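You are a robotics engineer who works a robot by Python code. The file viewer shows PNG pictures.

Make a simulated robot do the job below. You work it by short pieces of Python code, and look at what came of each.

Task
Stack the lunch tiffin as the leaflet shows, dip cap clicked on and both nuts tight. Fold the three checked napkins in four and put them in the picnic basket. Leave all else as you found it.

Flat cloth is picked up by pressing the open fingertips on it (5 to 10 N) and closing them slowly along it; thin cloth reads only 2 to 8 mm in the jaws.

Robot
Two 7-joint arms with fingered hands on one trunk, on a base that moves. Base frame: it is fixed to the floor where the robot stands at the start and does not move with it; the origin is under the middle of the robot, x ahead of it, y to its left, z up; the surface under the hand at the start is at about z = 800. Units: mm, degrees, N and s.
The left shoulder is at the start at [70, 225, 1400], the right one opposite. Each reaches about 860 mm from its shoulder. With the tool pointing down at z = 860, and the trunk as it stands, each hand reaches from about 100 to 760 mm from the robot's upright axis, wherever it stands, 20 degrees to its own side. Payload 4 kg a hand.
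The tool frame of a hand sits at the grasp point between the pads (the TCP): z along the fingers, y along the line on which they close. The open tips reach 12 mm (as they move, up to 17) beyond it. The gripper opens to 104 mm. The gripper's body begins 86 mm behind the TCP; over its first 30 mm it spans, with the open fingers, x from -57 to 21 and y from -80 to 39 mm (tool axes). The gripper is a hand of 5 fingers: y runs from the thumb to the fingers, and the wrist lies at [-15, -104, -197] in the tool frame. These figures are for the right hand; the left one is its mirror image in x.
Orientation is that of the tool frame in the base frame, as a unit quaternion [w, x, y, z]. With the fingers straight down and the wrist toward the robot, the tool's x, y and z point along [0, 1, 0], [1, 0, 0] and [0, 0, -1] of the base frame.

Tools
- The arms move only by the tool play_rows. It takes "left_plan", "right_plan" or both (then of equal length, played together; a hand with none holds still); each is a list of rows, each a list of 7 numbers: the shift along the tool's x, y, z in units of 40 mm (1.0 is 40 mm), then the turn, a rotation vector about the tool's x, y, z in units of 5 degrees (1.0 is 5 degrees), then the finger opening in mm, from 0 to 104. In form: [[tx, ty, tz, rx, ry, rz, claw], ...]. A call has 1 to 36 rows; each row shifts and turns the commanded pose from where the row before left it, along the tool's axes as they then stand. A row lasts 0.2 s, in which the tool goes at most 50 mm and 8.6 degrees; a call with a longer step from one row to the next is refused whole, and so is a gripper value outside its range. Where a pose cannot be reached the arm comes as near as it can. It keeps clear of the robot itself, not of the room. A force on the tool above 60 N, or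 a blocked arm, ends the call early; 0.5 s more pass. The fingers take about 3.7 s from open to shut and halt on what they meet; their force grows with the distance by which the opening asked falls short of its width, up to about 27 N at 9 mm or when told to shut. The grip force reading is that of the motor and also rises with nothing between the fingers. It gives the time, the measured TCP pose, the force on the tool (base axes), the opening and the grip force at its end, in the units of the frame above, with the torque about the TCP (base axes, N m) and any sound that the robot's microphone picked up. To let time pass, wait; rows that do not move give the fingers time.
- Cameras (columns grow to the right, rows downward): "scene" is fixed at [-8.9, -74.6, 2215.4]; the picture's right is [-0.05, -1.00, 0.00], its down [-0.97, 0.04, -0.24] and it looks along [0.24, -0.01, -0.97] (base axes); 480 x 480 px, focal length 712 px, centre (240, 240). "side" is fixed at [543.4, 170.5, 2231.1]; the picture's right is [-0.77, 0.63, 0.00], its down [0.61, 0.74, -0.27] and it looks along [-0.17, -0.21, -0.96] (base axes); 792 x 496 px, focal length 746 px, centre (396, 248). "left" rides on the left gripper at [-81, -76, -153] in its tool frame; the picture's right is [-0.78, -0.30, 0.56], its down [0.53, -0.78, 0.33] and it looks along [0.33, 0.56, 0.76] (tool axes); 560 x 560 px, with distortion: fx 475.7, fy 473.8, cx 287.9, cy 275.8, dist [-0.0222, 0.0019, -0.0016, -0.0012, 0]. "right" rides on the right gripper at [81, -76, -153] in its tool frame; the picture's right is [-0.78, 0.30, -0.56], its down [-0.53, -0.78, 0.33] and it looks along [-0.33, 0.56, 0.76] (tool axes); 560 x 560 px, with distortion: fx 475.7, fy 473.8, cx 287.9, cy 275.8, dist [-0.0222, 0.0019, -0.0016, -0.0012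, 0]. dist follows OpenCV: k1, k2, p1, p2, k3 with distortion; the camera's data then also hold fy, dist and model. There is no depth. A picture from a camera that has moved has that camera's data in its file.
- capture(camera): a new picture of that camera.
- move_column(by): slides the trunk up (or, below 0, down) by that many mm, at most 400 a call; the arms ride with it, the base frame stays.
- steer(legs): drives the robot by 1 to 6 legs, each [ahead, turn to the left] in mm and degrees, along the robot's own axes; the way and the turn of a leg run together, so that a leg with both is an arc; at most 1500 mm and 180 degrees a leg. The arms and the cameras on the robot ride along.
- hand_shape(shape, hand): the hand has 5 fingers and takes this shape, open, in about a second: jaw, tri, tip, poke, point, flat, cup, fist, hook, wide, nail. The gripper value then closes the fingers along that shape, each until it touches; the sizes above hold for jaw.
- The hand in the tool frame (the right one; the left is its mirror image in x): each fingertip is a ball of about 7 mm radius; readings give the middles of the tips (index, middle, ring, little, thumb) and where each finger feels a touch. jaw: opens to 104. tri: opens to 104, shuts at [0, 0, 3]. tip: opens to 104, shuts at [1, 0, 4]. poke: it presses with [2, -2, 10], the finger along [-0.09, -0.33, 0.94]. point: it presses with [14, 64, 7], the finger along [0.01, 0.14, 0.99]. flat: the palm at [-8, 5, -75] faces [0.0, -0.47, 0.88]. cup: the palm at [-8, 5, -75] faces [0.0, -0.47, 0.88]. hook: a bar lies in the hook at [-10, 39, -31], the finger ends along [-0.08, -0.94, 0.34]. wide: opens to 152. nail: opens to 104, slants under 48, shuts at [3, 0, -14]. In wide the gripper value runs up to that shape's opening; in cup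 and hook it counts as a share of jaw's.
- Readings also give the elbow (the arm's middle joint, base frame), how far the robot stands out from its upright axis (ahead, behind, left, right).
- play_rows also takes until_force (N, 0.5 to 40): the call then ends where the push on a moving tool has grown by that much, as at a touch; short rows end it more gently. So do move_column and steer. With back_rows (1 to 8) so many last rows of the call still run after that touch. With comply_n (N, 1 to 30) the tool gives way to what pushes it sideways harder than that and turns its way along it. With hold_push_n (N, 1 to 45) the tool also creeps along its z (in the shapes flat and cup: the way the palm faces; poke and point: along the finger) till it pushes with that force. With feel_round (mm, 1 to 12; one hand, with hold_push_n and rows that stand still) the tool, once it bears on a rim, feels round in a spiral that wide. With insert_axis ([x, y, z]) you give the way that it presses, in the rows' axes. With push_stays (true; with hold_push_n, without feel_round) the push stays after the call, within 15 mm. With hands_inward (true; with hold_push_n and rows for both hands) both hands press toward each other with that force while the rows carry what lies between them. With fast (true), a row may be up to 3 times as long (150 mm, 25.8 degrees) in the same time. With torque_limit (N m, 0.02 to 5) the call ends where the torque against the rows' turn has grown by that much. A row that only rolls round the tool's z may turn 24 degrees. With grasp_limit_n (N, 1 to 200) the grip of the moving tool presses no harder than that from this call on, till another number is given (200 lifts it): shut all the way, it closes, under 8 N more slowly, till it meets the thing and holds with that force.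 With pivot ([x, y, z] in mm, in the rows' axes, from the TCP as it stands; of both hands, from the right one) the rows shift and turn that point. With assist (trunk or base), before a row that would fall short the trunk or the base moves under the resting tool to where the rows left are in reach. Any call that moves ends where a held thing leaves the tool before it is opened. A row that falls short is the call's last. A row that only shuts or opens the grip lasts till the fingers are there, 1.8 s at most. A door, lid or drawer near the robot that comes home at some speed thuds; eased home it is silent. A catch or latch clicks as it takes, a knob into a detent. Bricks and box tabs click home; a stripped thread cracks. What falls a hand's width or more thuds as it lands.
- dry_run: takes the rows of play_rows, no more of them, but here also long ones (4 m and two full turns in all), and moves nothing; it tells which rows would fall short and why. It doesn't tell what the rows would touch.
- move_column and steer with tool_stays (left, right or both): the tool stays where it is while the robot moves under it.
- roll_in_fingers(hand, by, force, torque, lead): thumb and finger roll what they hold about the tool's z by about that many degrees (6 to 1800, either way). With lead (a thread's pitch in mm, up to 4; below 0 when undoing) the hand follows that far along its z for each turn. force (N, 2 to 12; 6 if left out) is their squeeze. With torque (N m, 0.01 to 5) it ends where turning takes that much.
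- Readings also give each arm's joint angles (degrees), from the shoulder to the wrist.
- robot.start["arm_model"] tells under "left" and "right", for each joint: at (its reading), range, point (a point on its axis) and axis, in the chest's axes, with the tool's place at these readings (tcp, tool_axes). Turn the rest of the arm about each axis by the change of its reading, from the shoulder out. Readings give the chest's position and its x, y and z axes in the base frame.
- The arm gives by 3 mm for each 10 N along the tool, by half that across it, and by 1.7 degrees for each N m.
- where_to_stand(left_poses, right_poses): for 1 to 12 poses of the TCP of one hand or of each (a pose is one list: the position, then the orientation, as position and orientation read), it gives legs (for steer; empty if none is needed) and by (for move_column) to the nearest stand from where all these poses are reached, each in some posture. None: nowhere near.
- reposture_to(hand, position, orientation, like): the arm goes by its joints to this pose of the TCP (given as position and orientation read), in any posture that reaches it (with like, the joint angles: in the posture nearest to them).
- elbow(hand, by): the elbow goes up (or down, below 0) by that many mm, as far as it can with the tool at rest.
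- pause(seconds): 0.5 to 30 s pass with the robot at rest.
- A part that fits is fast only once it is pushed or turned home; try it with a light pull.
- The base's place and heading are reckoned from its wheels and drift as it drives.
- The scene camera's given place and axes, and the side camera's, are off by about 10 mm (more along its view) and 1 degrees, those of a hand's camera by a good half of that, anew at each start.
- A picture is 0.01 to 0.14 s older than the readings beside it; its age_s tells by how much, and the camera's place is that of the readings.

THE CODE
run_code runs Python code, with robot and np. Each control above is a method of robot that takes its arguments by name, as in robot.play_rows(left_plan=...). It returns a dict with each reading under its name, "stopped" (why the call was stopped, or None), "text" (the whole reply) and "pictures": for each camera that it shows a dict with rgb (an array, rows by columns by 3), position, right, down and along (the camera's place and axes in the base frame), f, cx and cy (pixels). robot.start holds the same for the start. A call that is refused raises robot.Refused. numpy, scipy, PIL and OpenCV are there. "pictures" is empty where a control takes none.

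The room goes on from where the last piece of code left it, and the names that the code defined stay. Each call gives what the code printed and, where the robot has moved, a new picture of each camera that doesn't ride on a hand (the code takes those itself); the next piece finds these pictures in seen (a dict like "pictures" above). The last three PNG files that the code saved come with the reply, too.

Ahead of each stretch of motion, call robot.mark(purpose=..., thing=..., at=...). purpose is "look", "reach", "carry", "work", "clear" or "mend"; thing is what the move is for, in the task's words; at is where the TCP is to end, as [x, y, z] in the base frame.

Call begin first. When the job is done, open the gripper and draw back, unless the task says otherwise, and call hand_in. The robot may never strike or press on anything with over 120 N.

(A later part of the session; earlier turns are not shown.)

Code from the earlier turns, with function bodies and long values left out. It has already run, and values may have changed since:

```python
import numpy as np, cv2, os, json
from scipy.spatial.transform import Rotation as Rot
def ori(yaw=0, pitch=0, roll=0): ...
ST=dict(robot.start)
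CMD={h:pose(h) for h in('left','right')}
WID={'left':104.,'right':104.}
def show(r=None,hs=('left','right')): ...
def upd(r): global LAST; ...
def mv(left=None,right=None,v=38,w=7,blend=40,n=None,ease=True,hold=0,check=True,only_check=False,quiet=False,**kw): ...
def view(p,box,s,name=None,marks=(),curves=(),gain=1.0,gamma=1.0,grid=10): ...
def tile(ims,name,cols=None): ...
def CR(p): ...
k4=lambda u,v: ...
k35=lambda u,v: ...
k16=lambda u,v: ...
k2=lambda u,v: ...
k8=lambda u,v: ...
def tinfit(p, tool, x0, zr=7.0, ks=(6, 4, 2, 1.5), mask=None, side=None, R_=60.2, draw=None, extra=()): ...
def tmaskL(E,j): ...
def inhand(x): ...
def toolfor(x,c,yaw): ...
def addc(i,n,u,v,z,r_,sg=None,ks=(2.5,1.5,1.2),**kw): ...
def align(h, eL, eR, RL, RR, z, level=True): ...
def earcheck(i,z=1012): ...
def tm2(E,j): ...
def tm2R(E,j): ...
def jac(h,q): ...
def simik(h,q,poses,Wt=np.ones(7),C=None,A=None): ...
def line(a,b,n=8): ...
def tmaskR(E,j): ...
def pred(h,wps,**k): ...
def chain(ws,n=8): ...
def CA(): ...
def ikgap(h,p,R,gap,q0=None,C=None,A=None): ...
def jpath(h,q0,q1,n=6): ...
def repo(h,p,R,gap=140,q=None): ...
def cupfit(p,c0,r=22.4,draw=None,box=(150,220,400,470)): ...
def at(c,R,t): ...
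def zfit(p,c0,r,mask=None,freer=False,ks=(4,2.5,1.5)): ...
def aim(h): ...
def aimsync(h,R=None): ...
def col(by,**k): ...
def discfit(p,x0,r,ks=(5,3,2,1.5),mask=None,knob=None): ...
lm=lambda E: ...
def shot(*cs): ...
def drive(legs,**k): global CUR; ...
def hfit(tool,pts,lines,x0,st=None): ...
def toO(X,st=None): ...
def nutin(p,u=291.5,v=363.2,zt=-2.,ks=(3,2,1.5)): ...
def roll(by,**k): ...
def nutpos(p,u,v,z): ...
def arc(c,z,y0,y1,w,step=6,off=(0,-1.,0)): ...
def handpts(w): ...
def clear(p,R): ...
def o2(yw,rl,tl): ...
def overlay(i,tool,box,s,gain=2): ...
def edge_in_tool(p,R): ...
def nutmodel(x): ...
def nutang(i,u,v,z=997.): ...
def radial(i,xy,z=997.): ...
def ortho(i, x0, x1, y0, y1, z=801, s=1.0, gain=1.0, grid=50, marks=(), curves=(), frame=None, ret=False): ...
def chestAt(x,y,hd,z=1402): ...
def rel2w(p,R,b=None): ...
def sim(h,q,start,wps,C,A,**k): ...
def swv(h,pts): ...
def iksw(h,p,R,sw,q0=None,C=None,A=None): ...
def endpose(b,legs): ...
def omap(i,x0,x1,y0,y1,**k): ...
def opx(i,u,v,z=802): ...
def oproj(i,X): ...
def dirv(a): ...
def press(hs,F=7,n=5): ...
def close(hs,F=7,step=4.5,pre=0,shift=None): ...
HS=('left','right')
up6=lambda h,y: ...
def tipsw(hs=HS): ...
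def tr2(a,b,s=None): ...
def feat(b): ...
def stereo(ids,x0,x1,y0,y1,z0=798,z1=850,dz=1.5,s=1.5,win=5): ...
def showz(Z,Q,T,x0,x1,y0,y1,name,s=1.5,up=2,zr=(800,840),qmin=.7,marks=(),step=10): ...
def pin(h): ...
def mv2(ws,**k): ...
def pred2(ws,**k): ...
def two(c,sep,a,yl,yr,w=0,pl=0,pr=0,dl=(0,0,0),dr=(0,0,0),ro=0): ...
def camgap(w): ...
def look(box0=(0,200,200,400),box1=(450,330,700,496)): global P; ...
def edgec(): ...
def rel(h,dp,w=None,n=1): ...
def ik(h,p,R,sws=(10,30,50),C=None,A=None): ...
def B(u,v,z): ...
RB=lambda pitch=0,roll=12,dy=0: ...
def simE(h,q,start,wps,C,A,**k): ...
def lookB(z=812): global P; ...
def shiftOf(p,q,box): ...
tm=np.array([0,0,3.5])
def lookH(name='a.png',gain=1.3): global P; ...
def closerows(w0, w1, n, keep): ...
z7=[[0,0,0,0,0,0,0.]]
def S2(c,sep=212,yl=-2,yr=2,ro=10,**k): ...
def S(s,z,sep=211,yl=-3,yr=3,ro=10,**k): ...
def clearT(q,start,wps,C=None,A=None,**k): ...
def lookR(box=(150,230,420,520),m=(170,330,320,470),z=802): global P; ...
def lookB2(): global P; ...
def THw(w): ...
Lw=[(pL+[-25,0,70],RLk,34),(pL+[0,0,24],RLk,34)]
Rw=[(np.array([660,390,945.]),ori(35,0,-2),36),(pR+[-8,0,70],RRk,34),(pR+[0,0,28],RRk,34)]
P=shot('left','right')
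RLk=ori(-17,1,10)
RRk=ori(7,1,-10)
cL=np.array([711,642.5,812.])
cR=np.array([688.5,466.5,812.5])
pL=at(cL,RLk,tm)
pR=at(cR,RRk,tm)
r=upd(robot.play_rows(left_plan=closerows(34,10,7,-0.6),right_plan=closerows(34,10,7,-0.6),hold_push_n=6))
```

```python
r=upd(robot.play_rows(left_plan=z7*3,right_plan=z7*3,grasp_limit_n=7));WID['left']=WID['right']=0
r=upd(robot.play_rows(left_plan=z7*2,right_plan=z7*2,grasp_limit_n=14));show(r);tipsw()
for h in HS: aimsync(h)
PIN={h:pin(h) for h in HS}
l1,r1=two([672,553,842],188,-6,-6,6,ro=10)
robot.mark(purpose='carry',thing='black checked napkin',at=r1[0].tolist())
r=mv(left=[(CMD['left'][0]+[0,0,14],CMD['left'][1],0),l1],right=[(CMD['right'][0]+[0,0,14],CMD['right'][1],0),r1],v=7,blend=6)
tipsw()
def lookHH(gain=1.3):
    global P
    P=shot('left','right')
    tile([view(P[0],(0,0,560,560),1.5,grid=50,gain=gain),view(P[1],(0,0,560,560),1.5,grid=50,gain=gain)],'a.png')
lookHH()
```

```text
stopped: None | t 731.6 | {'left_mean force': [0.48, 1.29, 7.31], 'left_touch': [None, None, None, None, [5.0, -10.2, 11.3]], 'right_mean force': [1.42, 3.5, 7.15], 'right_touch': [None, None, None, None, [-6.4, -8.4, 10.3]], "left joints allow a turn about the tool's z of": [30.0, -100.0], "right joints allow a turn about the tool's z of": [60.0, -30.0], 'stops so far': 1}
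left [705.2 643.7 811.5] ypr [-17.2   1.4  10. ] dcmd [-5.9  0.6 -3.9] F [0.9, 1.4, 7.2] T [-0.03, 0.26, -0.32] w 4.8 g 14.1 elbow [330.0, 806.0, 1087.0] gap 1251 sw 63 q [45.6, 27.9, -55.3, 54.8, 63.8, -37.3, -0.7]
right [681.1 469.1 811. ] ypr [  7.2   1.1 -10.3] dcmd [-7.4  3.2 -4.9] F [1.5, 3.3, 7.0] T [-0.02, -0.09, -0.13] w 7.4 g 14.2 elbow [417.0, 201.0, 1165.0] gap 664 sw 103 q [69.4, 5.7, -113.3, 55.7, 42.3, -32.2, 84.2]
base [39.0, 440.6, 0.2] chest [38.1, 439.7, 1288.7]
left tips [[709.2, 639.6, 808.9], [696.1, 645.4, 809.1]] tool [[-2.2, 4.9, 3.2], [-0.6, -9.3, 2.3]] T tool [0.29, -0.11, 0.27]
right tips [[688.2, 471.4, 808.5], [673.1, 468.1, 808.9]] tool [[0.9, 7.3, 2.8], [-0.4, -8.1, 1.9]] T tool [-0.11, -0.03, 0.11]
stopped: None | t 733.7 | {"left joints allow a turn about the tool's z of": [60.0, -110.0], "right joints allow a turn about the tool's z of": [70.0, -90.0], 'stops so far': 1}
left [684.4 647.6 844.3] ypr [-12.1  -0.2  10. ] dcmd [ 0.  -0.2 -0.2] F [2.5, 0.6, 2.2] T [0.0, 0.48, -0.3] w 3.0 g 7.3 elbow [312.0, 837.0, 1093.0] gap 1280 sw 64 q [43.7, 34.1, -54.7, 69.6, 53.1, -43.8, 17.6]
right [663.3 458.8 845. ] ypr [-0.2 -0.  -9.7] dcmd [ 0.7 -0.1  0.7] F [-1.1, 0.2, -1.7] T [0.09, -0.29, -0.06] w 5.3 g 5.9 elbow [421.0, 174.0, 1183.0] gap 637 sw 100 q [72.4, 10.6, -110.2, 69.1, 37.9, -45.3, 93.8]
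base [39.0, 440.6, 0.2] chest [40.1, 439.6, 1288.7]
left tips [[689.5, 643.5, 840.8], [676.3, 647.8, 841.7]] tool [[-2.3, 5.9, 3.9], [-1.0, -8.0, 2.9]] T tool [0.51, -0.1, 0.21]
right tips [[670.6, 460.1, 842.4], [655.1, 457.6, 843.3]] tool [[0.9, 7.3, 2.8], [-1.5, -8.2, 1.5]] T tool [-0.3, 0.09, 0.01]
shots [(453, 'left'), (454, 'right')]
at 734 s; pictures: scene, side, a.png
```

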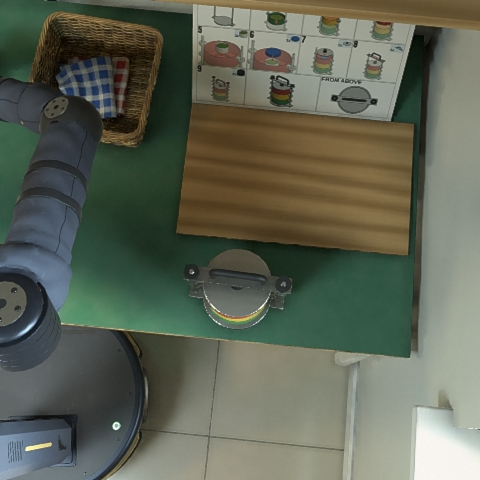

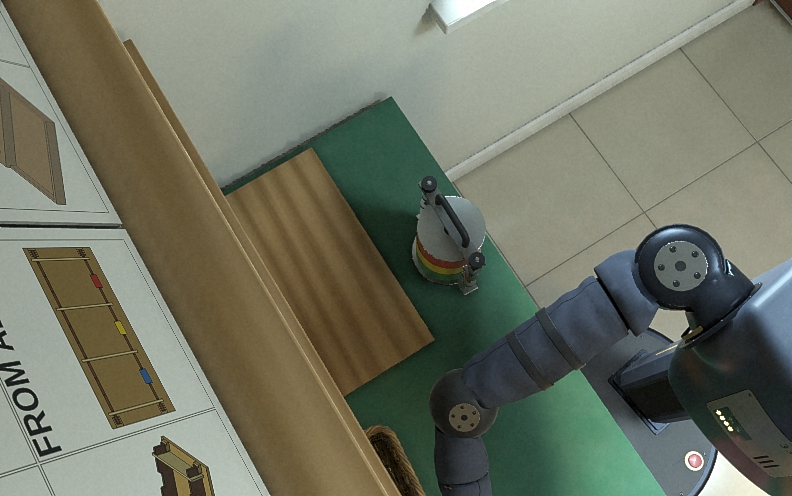

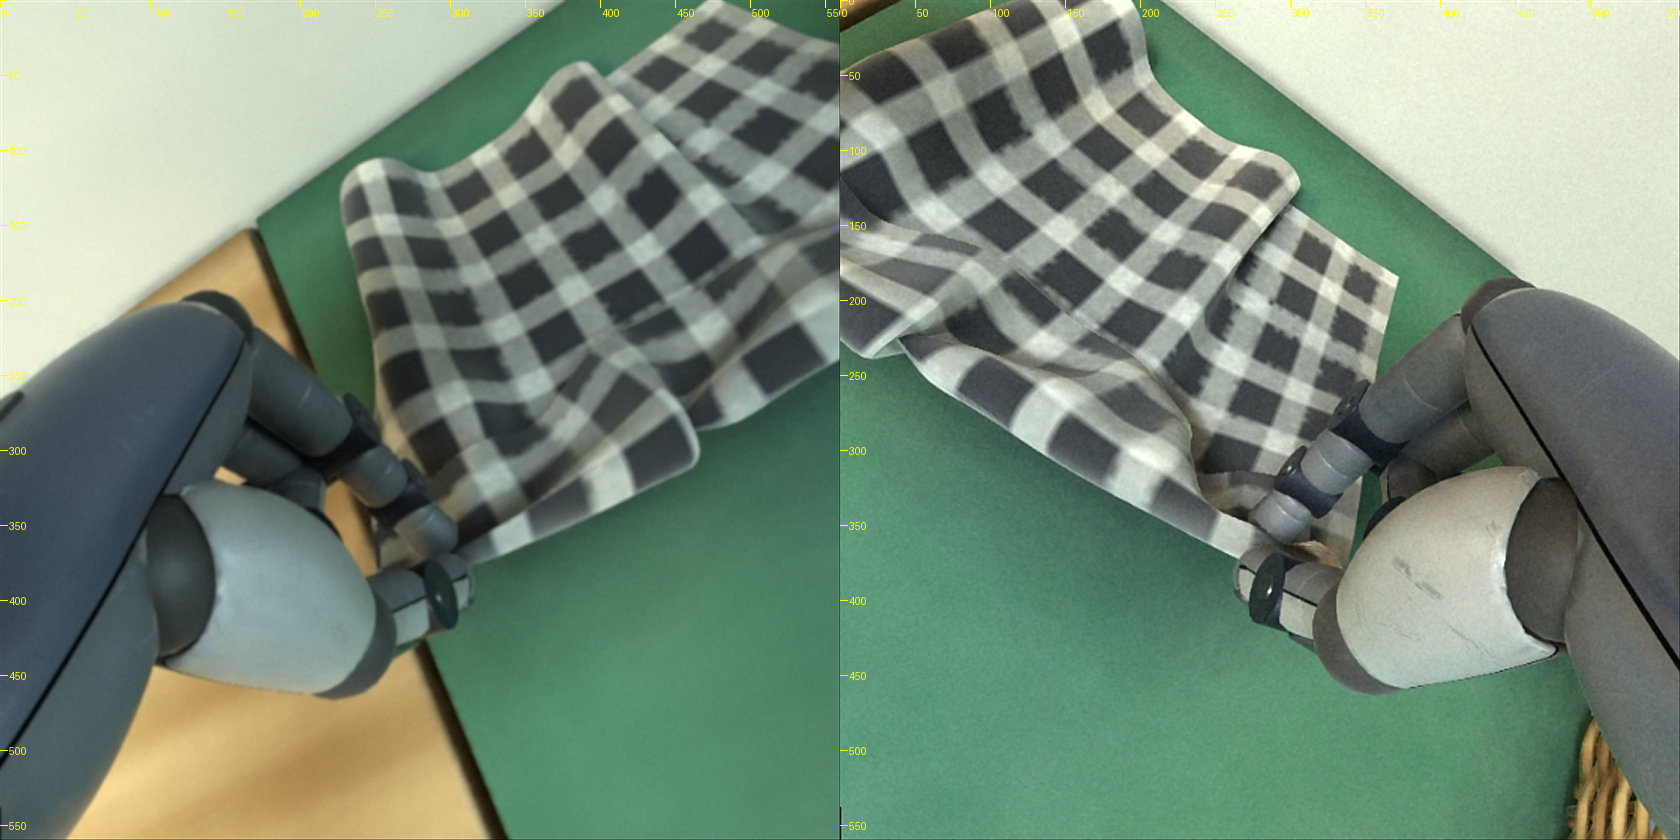

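```python
PIN={h:pin(h) for h in HS}
l1,r1=two([640,547,900],200,-5,-3,3,ro=10)
l2,r2=two([580,535,900],205,-4,-2,2,ro=10)
robot.mark(purpose='carry',thing='black checked napkin',at=r2[0].tolist())
r=mv(left=[l1,l2],right=[r1,r2],v=11,blend=25)
tipsw();lookHH()
tile([omap(p,540,860,380,700,z=803,s=2.6,grid=20,gain=1.3) for p in P],'b.png')
```

```text
stopped: None | t 736.8 | {"left joints allow a turn about the tool's z of": [190.0, -140.0], "right joints allow a turn about the tool's z of": [120.0, -360.0], 'stops so far': 1}
left [588.6 638.6 903.5] ypr [-5.8 -0.3  9.9] dcmd [ 0.2 -0.7  0.4] F [-0.7, 1.5, 1.4] T [-0.07, -0.21, -0.2] w 3.0 g 6.3 elbow [253.0, 898.0, 1103.0] gap 1332 sw 67 q [35.0, 47.4, -51.8, 103.4, 37.7, -56.8, 46.1]
right [573.4 433.6 902. ] ypr [-2.2 -0.3 -9.8] dcmd [ 0.1  0.9 -0.2] F [0.9, 0.2, -1.3] T [0.05, -0.02, 0.0] w 5.3 g 6.4 elbow [416.0, 109.0, 1218.0] gap 572 sw 99 q [78.3, 22.1, -110.8, 100.0, 32.3, -62.0, 107.2]
base [39.0, 440.6, 0.2] chest [40.0, 439.8, 1288.2]
left tips [[594.2, 635.1, 900.0], [580.5, 637.9, 900.9]] tool [[-2.3, 5.9, 3.9], [-1.0, -8.0, 2.9]] T tool [-0.18, -0.05, 0.23]
right tips [[580.7, 434.7, 899.4], [565.2, 432.7, 900.3]] tool [[0.9, 7.3, 2.8], [-1.5, -8.2, 1.5]] T tool [-0.02, 0.05, -0.0]
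shots [(455, 'left'), (456, 'right')]
at 737 s; pictures: scene, side, a.png, b.png
```

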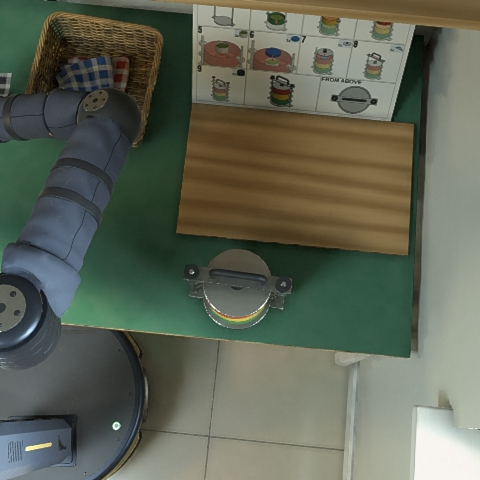

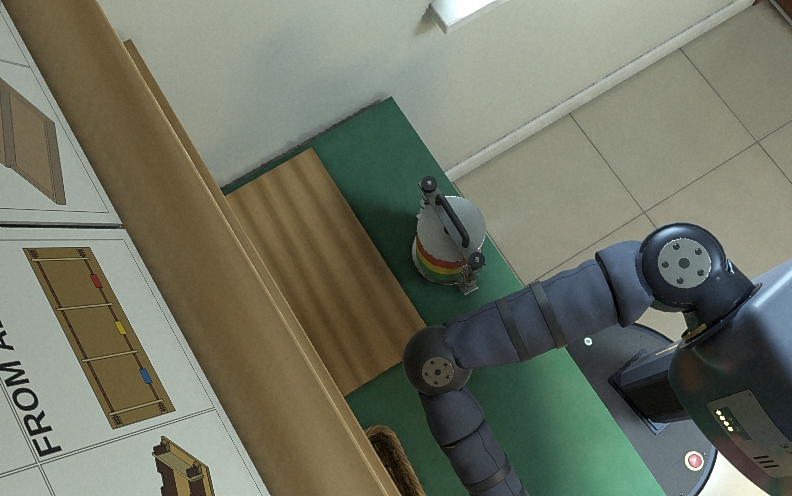

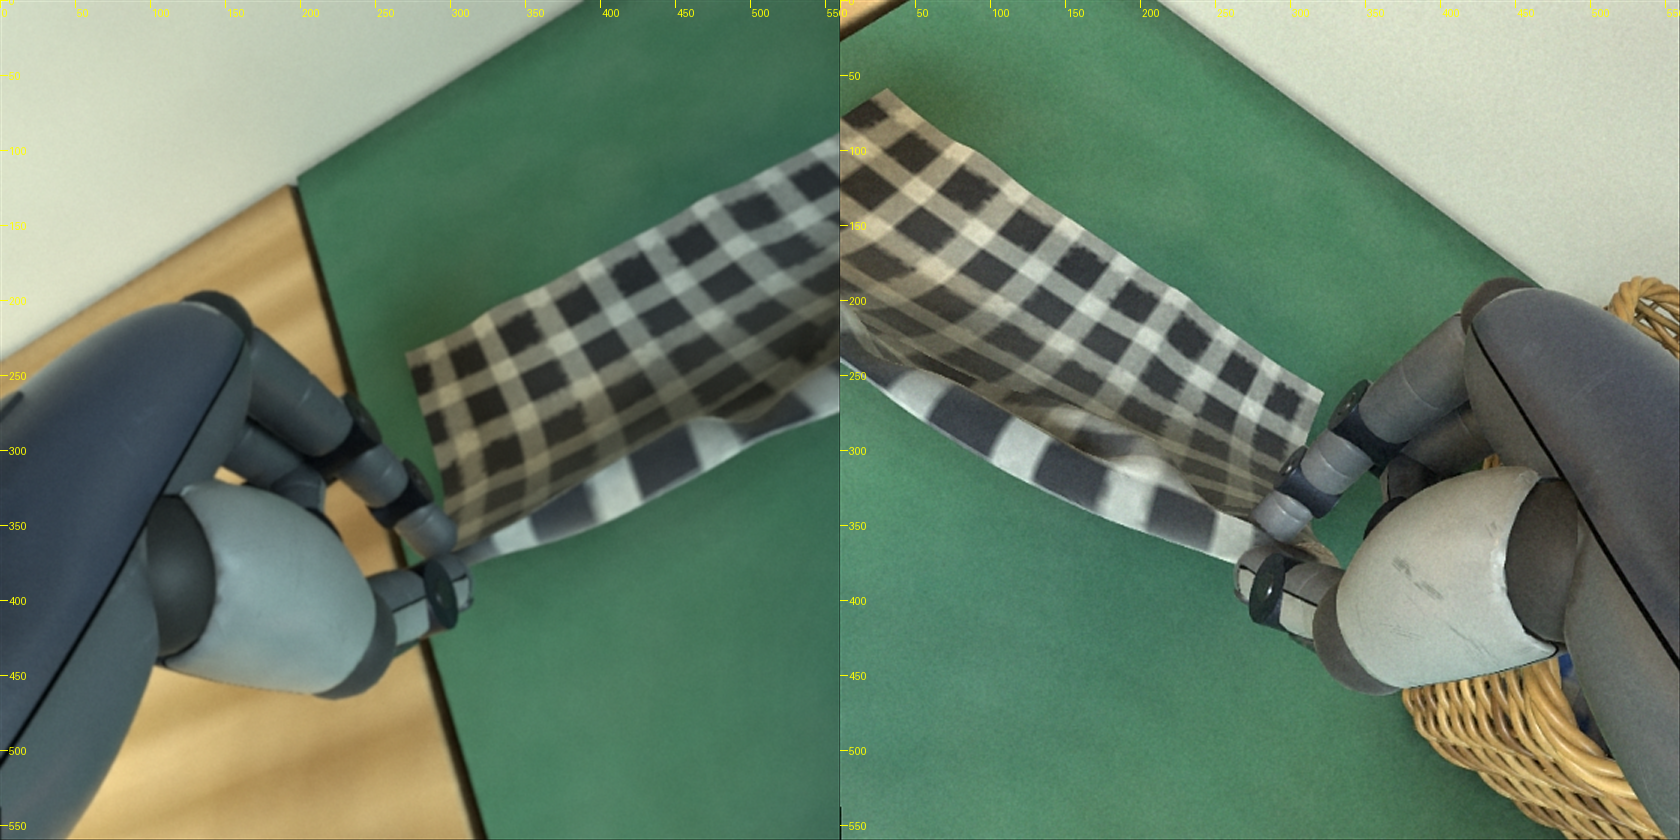

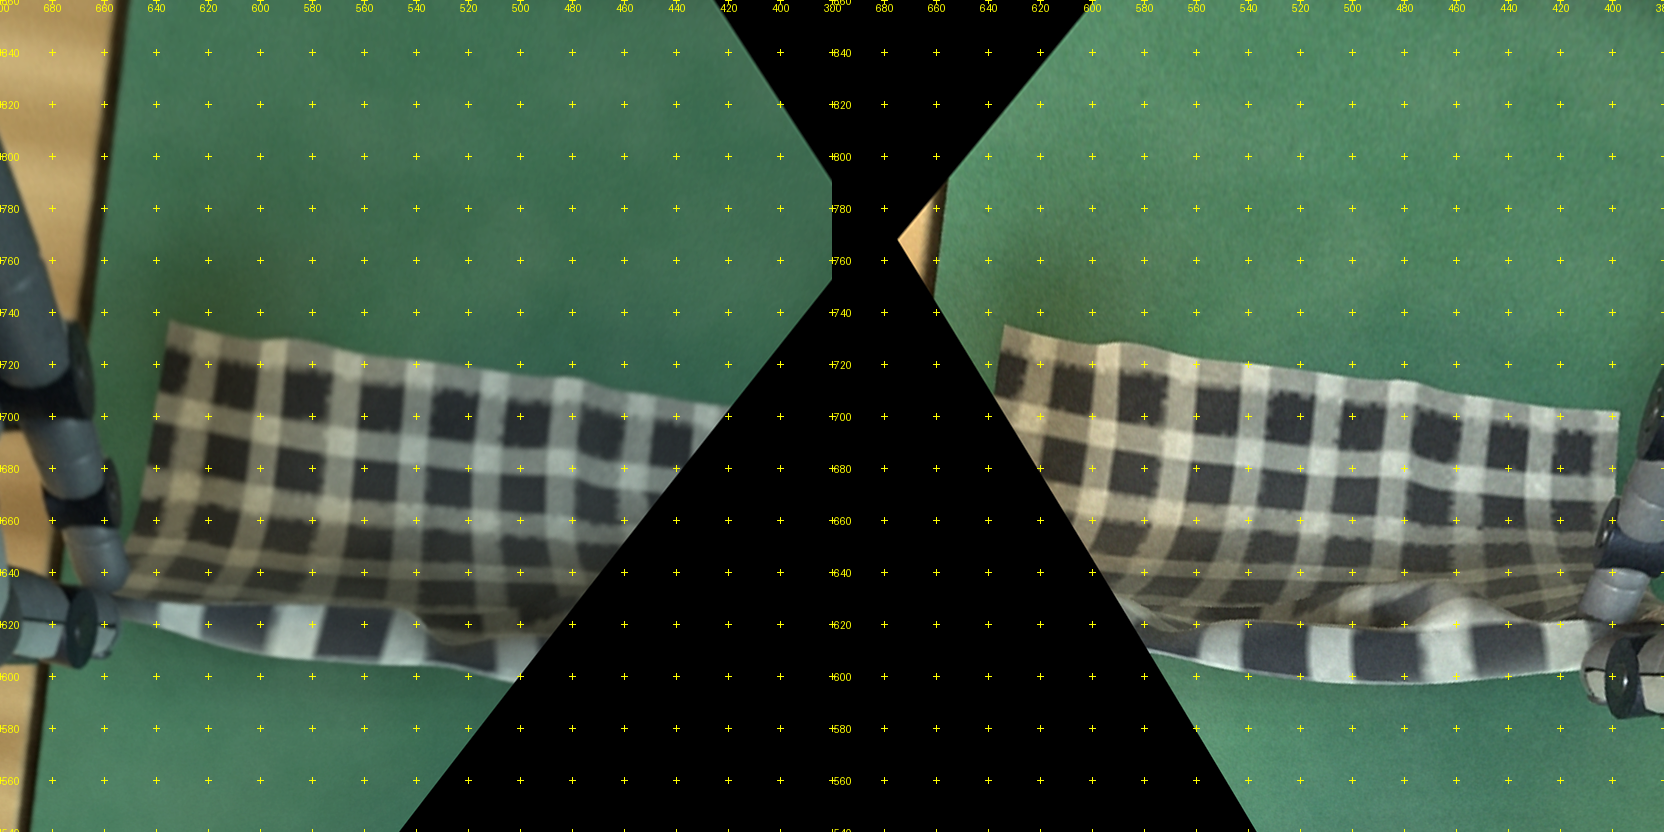

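```python
def dry(**W):
    A={}
    for h,wps in W.items():
        p,R=CMD[h];rows=[]
        for q,Q,w in wps:
            q=np.array(q,float)
            rows.append([*map(float,R.T@(q-p)/40),*map(float,Rot.from_matrix(R.T@Q).as_rotvec(degrees=True)/5),float(w)]);p,R=q,Q
        A[h+'_plan']=rows
    t=robot.dry_run(**A)['text'];print('\n'.join(l for l in t.split('\n') if 'fingertips' not in l))
for cx,cy in ((310,497),(345,510),(380,525)):
    print('---',cx,cy)
    l1,r1=two([cx,cy,815],205,-5,-2,2,ro=10)
    l2,r2=two([cx+10,cy,809],205,-5,0,0,ro=10,pl=-6,pr=-6)
    l3,r3=two([cx+160,cy-12,809],205,-5,0,0,ro=10,pl=-6,pr=-6)
    dry(left=[l1,l2,l3],right=[r1,r2,r3])
    e=np.array([cx+140,cy+72,812.])
    dry(right=[r1,r2,r3,(e+[0,-100,60],ori(40,0,0),50),(e+[0,0,30],ori(85,-1,0),66),(e,ori(85,-1,0),66),(e+[10,-35,110],ori(83,0,6),0),(e+[60,-90,220],RB(),0),(B(0,215,1035),RB(),0),(B(0,110,1000),RB(),0),(B(0,10,920),RB(),0),(B(0,-72,925),RB(-4),0)])
```

```text
--- 310 497
every row is in reach
every row is in reach
--- 345 510
every row is in reach
every row is in reach
--- 380 525
every row is in reach
every row is in reach
at 737 s; pictures: scene, side
```

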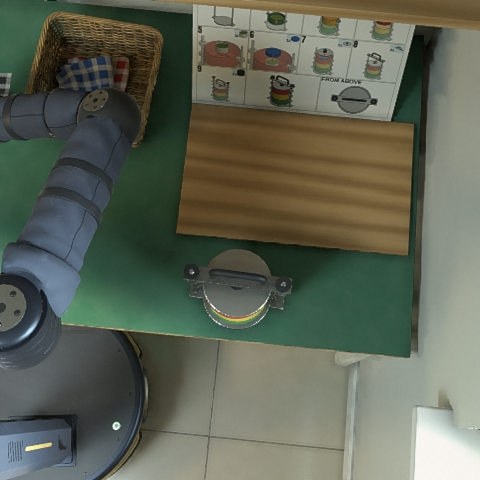

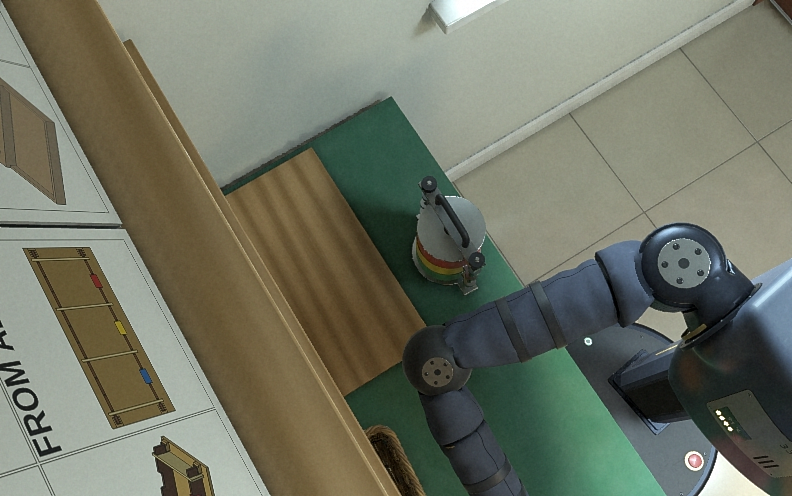

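```python
WW=[two([520,514,878],205,-2,-2,2,ro=10),two([450,503,832],205,0,-2,2,ro=10),two([400,503,820],205,1,-2,2,ro=10),two([332,505,816],205,1,-2,2,ro=10)]
robot.mark(purpose='carry',thing='black checked napkin',at=WW[-1][1][0].tolist())
r=mv(left=[w[0] for w in WW],right=[w[1] for w in WW],v=13,blend=30)
tipsw();lookHH()
tile([omap(p,280,580,350,660,z=803,s=2.6,grid=20,gain=1.3) for p in P],'b.png')
```

```text
stopped: None | t 742.3 | {"left joints allow a turn about the tool's z of": [60.0, -90.0], "right joints allow a turn about the tool's z of": [70.0, -350.0], 'stops so far': 1}
left [331.  608.7 820.5] ypr [-1.  -0.2 10. ] dcmd [-0.3 -1.   1.4] F [-0.1, 1.0, 0.7] T [-0.09, 0.05, -0.19] w 3.0 g 6.5 elbow [93.0, 929.0, 1090.0] gap 1343 sw 68 q [-7.6, 55.8, -54.5, 131.3, -12.2, -57.8, 80.3]
right [334.1 403.  818.7] ypr [ 2.6 -0.1 -9.7] dcmd [-0.1  0.5  0.5] F [1.9, 0.1, -1.5] T [0.08, 0.23, 0.07] w 5.3 g 6.6 elbow [357.0, 84.0, 1111.0] gap 540 sw 81 q [56.3, 26.4, -124.9, 124.9, -3.0, -84.7, 125.1]
base [39.0, 440.6, 0.2] chest [39.9, 439.6, 1288.6]
left tips [[336.8, 605.6, 817.0], [323.0, 607.4, 817.8]] tool [[-2.3, 5.9, 3.9], [-1.0, -8.0, 2.9]] T tool [0.08, -0.09, 0.18]
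right tips [[341.3, 404.7, 816.1], [326.0, 401.4, 817.0]] tool [[0.9, 7.3, 2.8], [-1.5, -8.2, 1.5]] T tool [0.23, 0.09, -0.03]
shots [(457, 'left'), (458, 'right')]
at 742 s; pictures: scene, side, a.png, b.png
```

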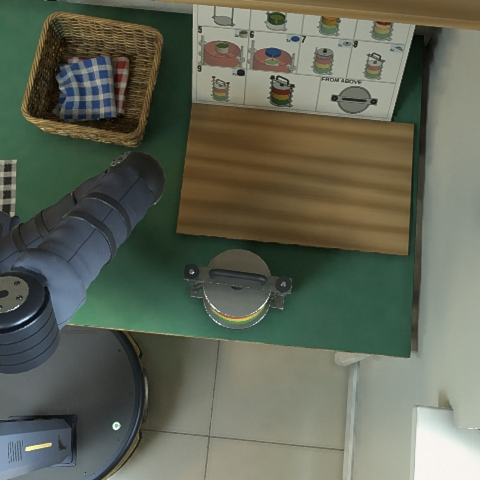

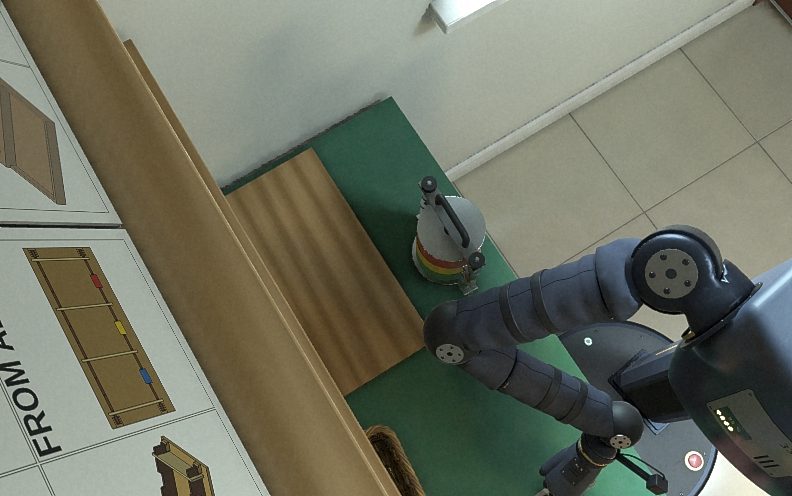

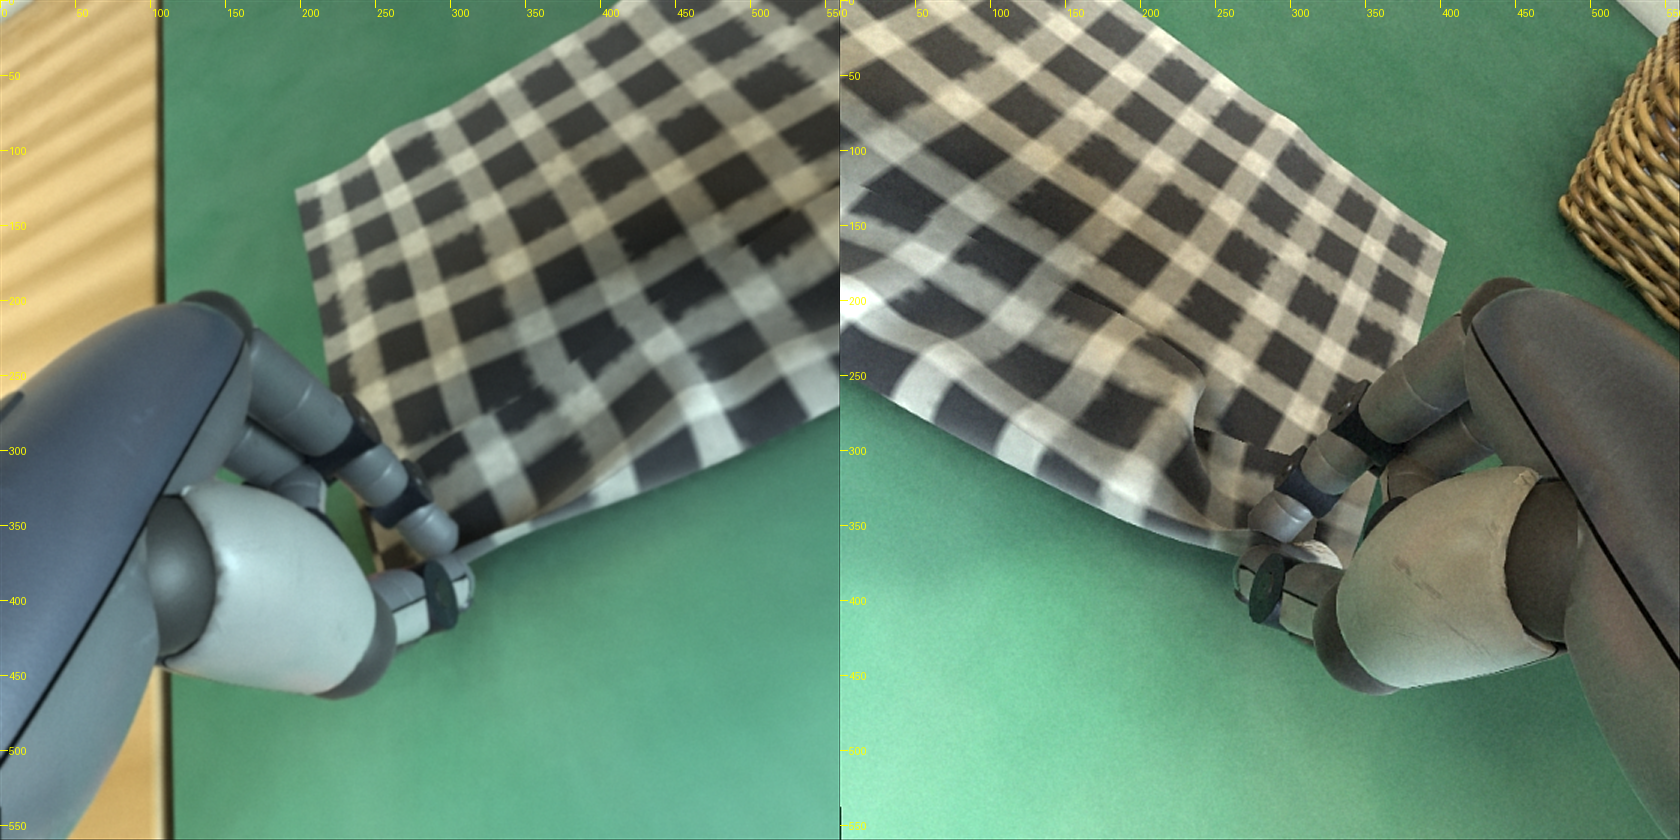

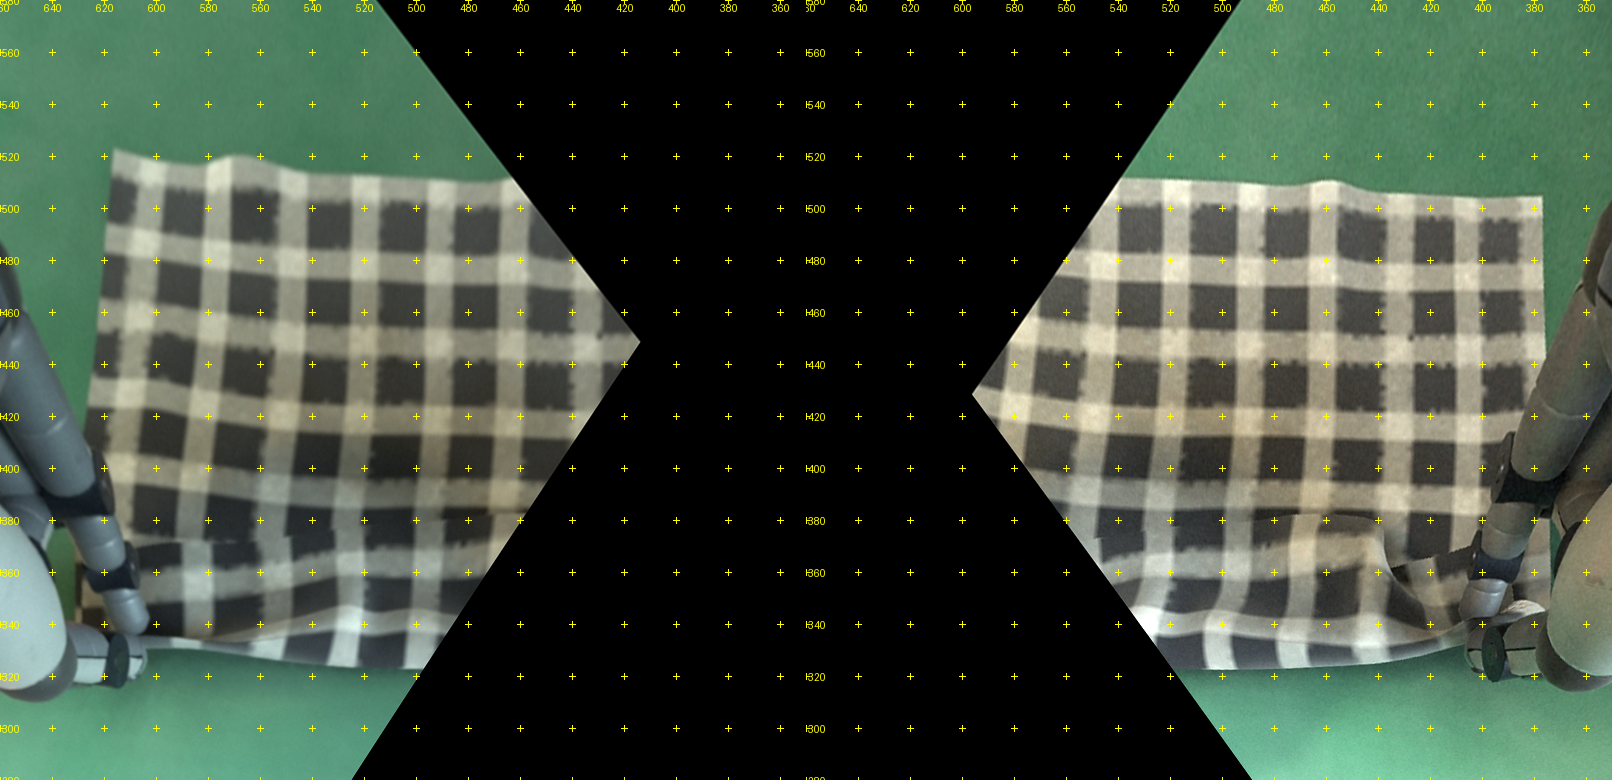

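```python
l2,r2=two([331,505,812.5],206,1,-2,2,ro=10)
robot.mark(purpose='carry',thing='black checked napkin',at=r2[0].tolist())
r=mv(left=[l2],right=[r2],v=4,quiet=True)
robot.mark(purpose='clear',thing='black checked napkin',at=(r2[0]+[6,0,22]).tolist())
r=upd(robot.play_rows(left_plan=[[0,0,0,0,0,0,18.]]*3,right_plan=[[0,0,0,0,0,0,18.]]*3,grasp_limit_n=200));WID['left']=WID['right']=18
RL=ori(-3,-6,10);RR=ori(-1,-6,-10)
r=mv(left=[(l2[0]+[0,0,14],l2[1],26),(l2[0]+[6,2,24],RL,40)],right=[(r2[0]+[0,0,14],r2[1],26),(r2[0]+[6,-3,24],RR,40)],v=10,blend=8,hold=1)
tipsw();lookHH()
tile([omap(P[0],300,450,510,660,z=803,s=5,grid=10,gain=1.3),omap(P[1],300,450,350,500,z=803,s=5,grid=10,gain=1.3)],'b.png')
```

```text
stopped: None | t 745.6 | {"left joints allow a turn about the tool's z of": [50.0, -60.0], "right joints allow a turn about the tool's z of": [70.0, -360.0], 'stops so far': 1}
left [336.  611.3 841.1] ypr [-2.8 -6.3  9.6] dcmd [-0.3 -0.9  1.5] F [-0.5, -2.5, 0.9] T [0.25, 0.09, -0.06] w 35.7 g 0.0 elbow [118.0, 937.0, 1100.0] gap 1354 sw 72 q [-0.7, 58.2, -54.0, 134.4, 3.8, -61.8, 72.8]
right [339.6 399.9 839.8] ypr [-1.2 -5.9 -9.8] dcmd [0.3 0.9 1.1] F [0.2, 1.1, -1.4] T [-0.23, 0.01, -0.1] w 37.6 g 0.1 elbow [365.0, 75.0, 1129.0] gap 532 sw 84 q [59.9, 28.2, -120.7, 128.0, 7.6, -83.6, 123.9]
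base [39.0, 440.6, 0.2] chest [40.2, 439.7, 1288.2]
left tips [[362.5, 608.8, 834.1], [307.5, 612.2, 840.2]] tool [[0.0, 27.2, 4.2], [-0.3, -28.2, 4.1]] T tool [0.11, 0.25, 0.02]
right tips [[365.7, 400.2, 833.6], [311.1, 400.4, 840.2]] tool [[-0.2, 26.6, 3.5], [0.0, -28.4, 2.5]] T tool [-0.01, -0.22, 0.12]
shots [(459, 'left'), (460, 'right')]
at 746 s; pictures: scene, side, a.png, b.png
```

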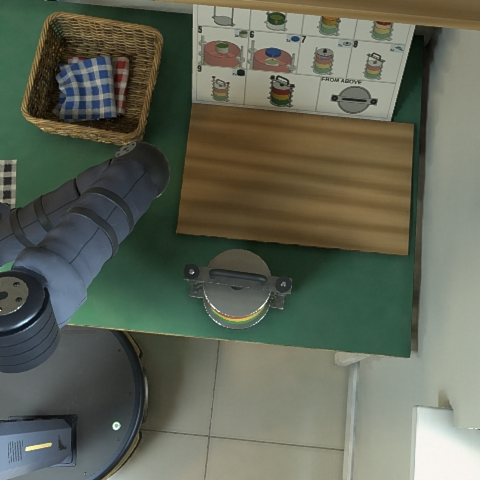

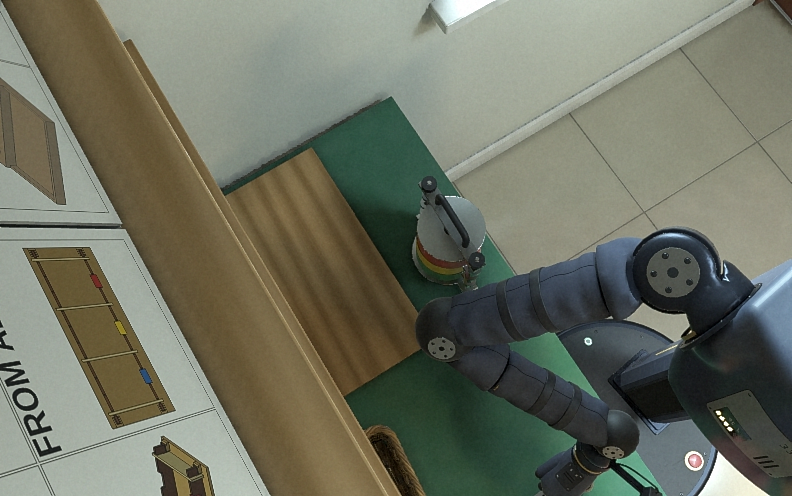

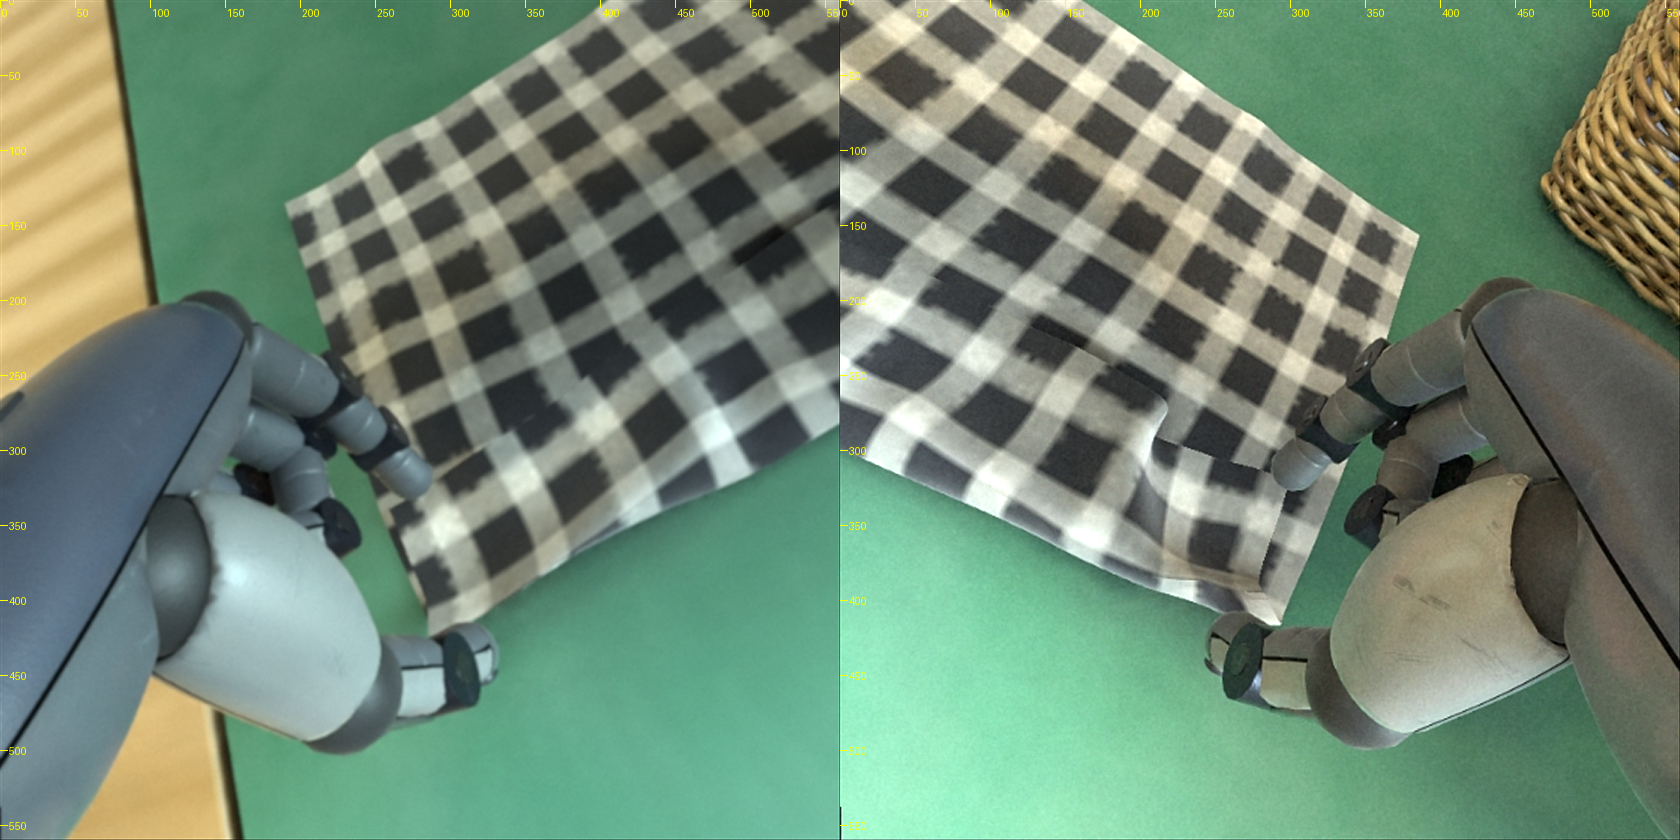

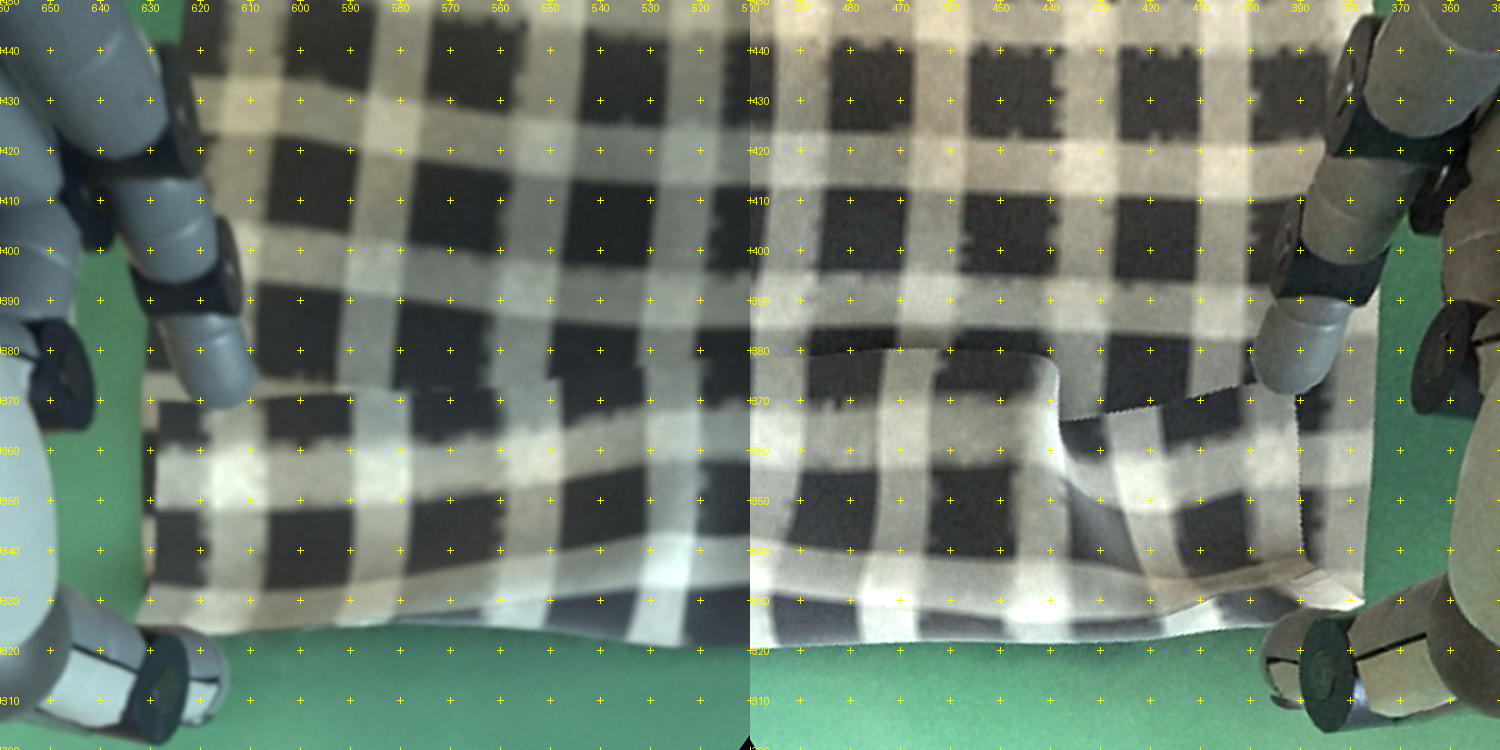

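```python
IX={h:np.array(ST[h+'_fingertips'])[0] for h in HS}
tl=np.array([359.5,613,812.]);tr_=np.array([363.5,404,812.])
robot.mark(purpose='reach',thing='black checked napkin',at=at(tr_,RR,IX['right']).tolist())
r=mv(left=[(at(tl,RL,IX['left']),RL,40)],right=[(at(tr_,RR,IX['right']),RR,40)],v=8,quiet=True)
r=press(HS,F=5.5,n=5);tipsw()
robot.mark(purpose='work',thing='black checked napkin',at=[400,393,815])
r=upd(robot.play_rows(left_plan=rel('left',[70,-7,0],n=10),right_plan=rel('right',[62,-13,0],n=10),hold_push_n=5.5));show(r);tipsw()
lookH()
tile([omap(P[0],340,540,500,660,z=803,s=4.5,grid=10,gain=1.3),omap(P[1],340,540,345,505,z=803,s=4.5,grid=10,gain=1.3)],'b.png')
```

```text
stopped: None | t 748.4 | {'left_mean force': [-0.62, -0.78, 1.96], 'right_mean force': [1.06, -0.22, 2.91], "left joints allow a turn about the tool's z of": [50.0, -70.0], "right joints allow a turn about the tool's z of": [80.0, -350.0], 'stops so far': 1}
left [332.1 614.1 815.6] ypr [-2.9 -6.   9.7] dcmd [-0.9 -1.5 -3.3] F [-0.9, -1.0, 2.6] T [0.02, -0.03, 0.01] w 37.2 g 0.1 elbow [113.0, 934.0, 1097.0] gap 1350 sw 73 q [-1.8, 57.4, -55.9, 130.0, 0.2, -57.6, 74.4]
right [337.2 405.5 814.4] ypr [-1.2 -5.6 -9.9] dcmd [-0.2  1.9 -3.8] F [1.0, -0.5, 5.3] T [-0.02, -0.03, 0.02] w 41.0 g 0.1 elbow [358.0, 82.0, 1114.0] gap 538 sw 82 q [56.5, 26.8, -121.2, 123.2, 4.8, -81.6, 124.4]
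base [39.0, 440.6, 0.2] chest [39.4, 439.5, 1289.4]
left tips [[358.6, 611.6, 808.7], [303.6, 615.1, 814.5]] tool [[0.0, 27.2, 4.2], [-0.3, -28.2, 4.1]] T tool [-0.03, 0.02, -0.01]
right tips [[363.3, 406.0, 808.5], [308.7, 406.1, 814.7]] tool [[0.0, 26.5, 3.4], [0.0, -28.4, 2.5]] T tool [-0.03, -0.02, -0.02]
stopped: None | t 750.9 | {"left joints allow a turn about the tool's z of": [40.0, -70.0], "right joints allow a turn about the tool's z of": [90.0, -360.0], 'stops so far': 1}
left [400.4 605.5 815.3] ypr [-3.1 -5.8  9.7] dcmd [ 67.4 -10.1  -3.6] F [-3.4, 1.0, 8.7] T [-0.14, -0.24, -0.33] w 43.1 g 3.6 elbow [151.0, 914.0, 1076.0] gap 1335 sw 68 q [8.4, 51.6, -54.7, 122.0, 11.2, -58.1, 66.5]
right [397.6 393.5 814.2] ypr [-1.1 -5.5 -9.9] dcmd [ 60.2 -10.1  -4. ] F [1.7, 2.8, 6.4] T [-0.19, -0.09, -0.09] w 39.5 g 3.7 elbow [363.0, 64.0, 1138.0] gap 521 sw 90 q [60.7, 30.4, -117.6, 117.7, 10.1, -71.6, 118.7]
base [39.0, 440.6, 0.2] chest [37.7, 439.4, 1289.3]
left tips [[430.0, 603.4, 809.0], [372.4, 607.1, 815.1]] tool [[0.6, 30.2, 3.3], [0.1, -27.9, 3.0]] T tool [-0.19, -0.09, 0.38]
right tips [[423.8, 395.1, 808.8], [373.2, 393.9, 814.5]] tool [[1.1, 26.6, 3.1], [0.0, -24.3, 2.1]] T tool [-0.11, -0.18, 0.09]
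shots [(461, 'left'), (462, 'right')]
at 751 s; pictures: scene, side, a.png, b.png
```

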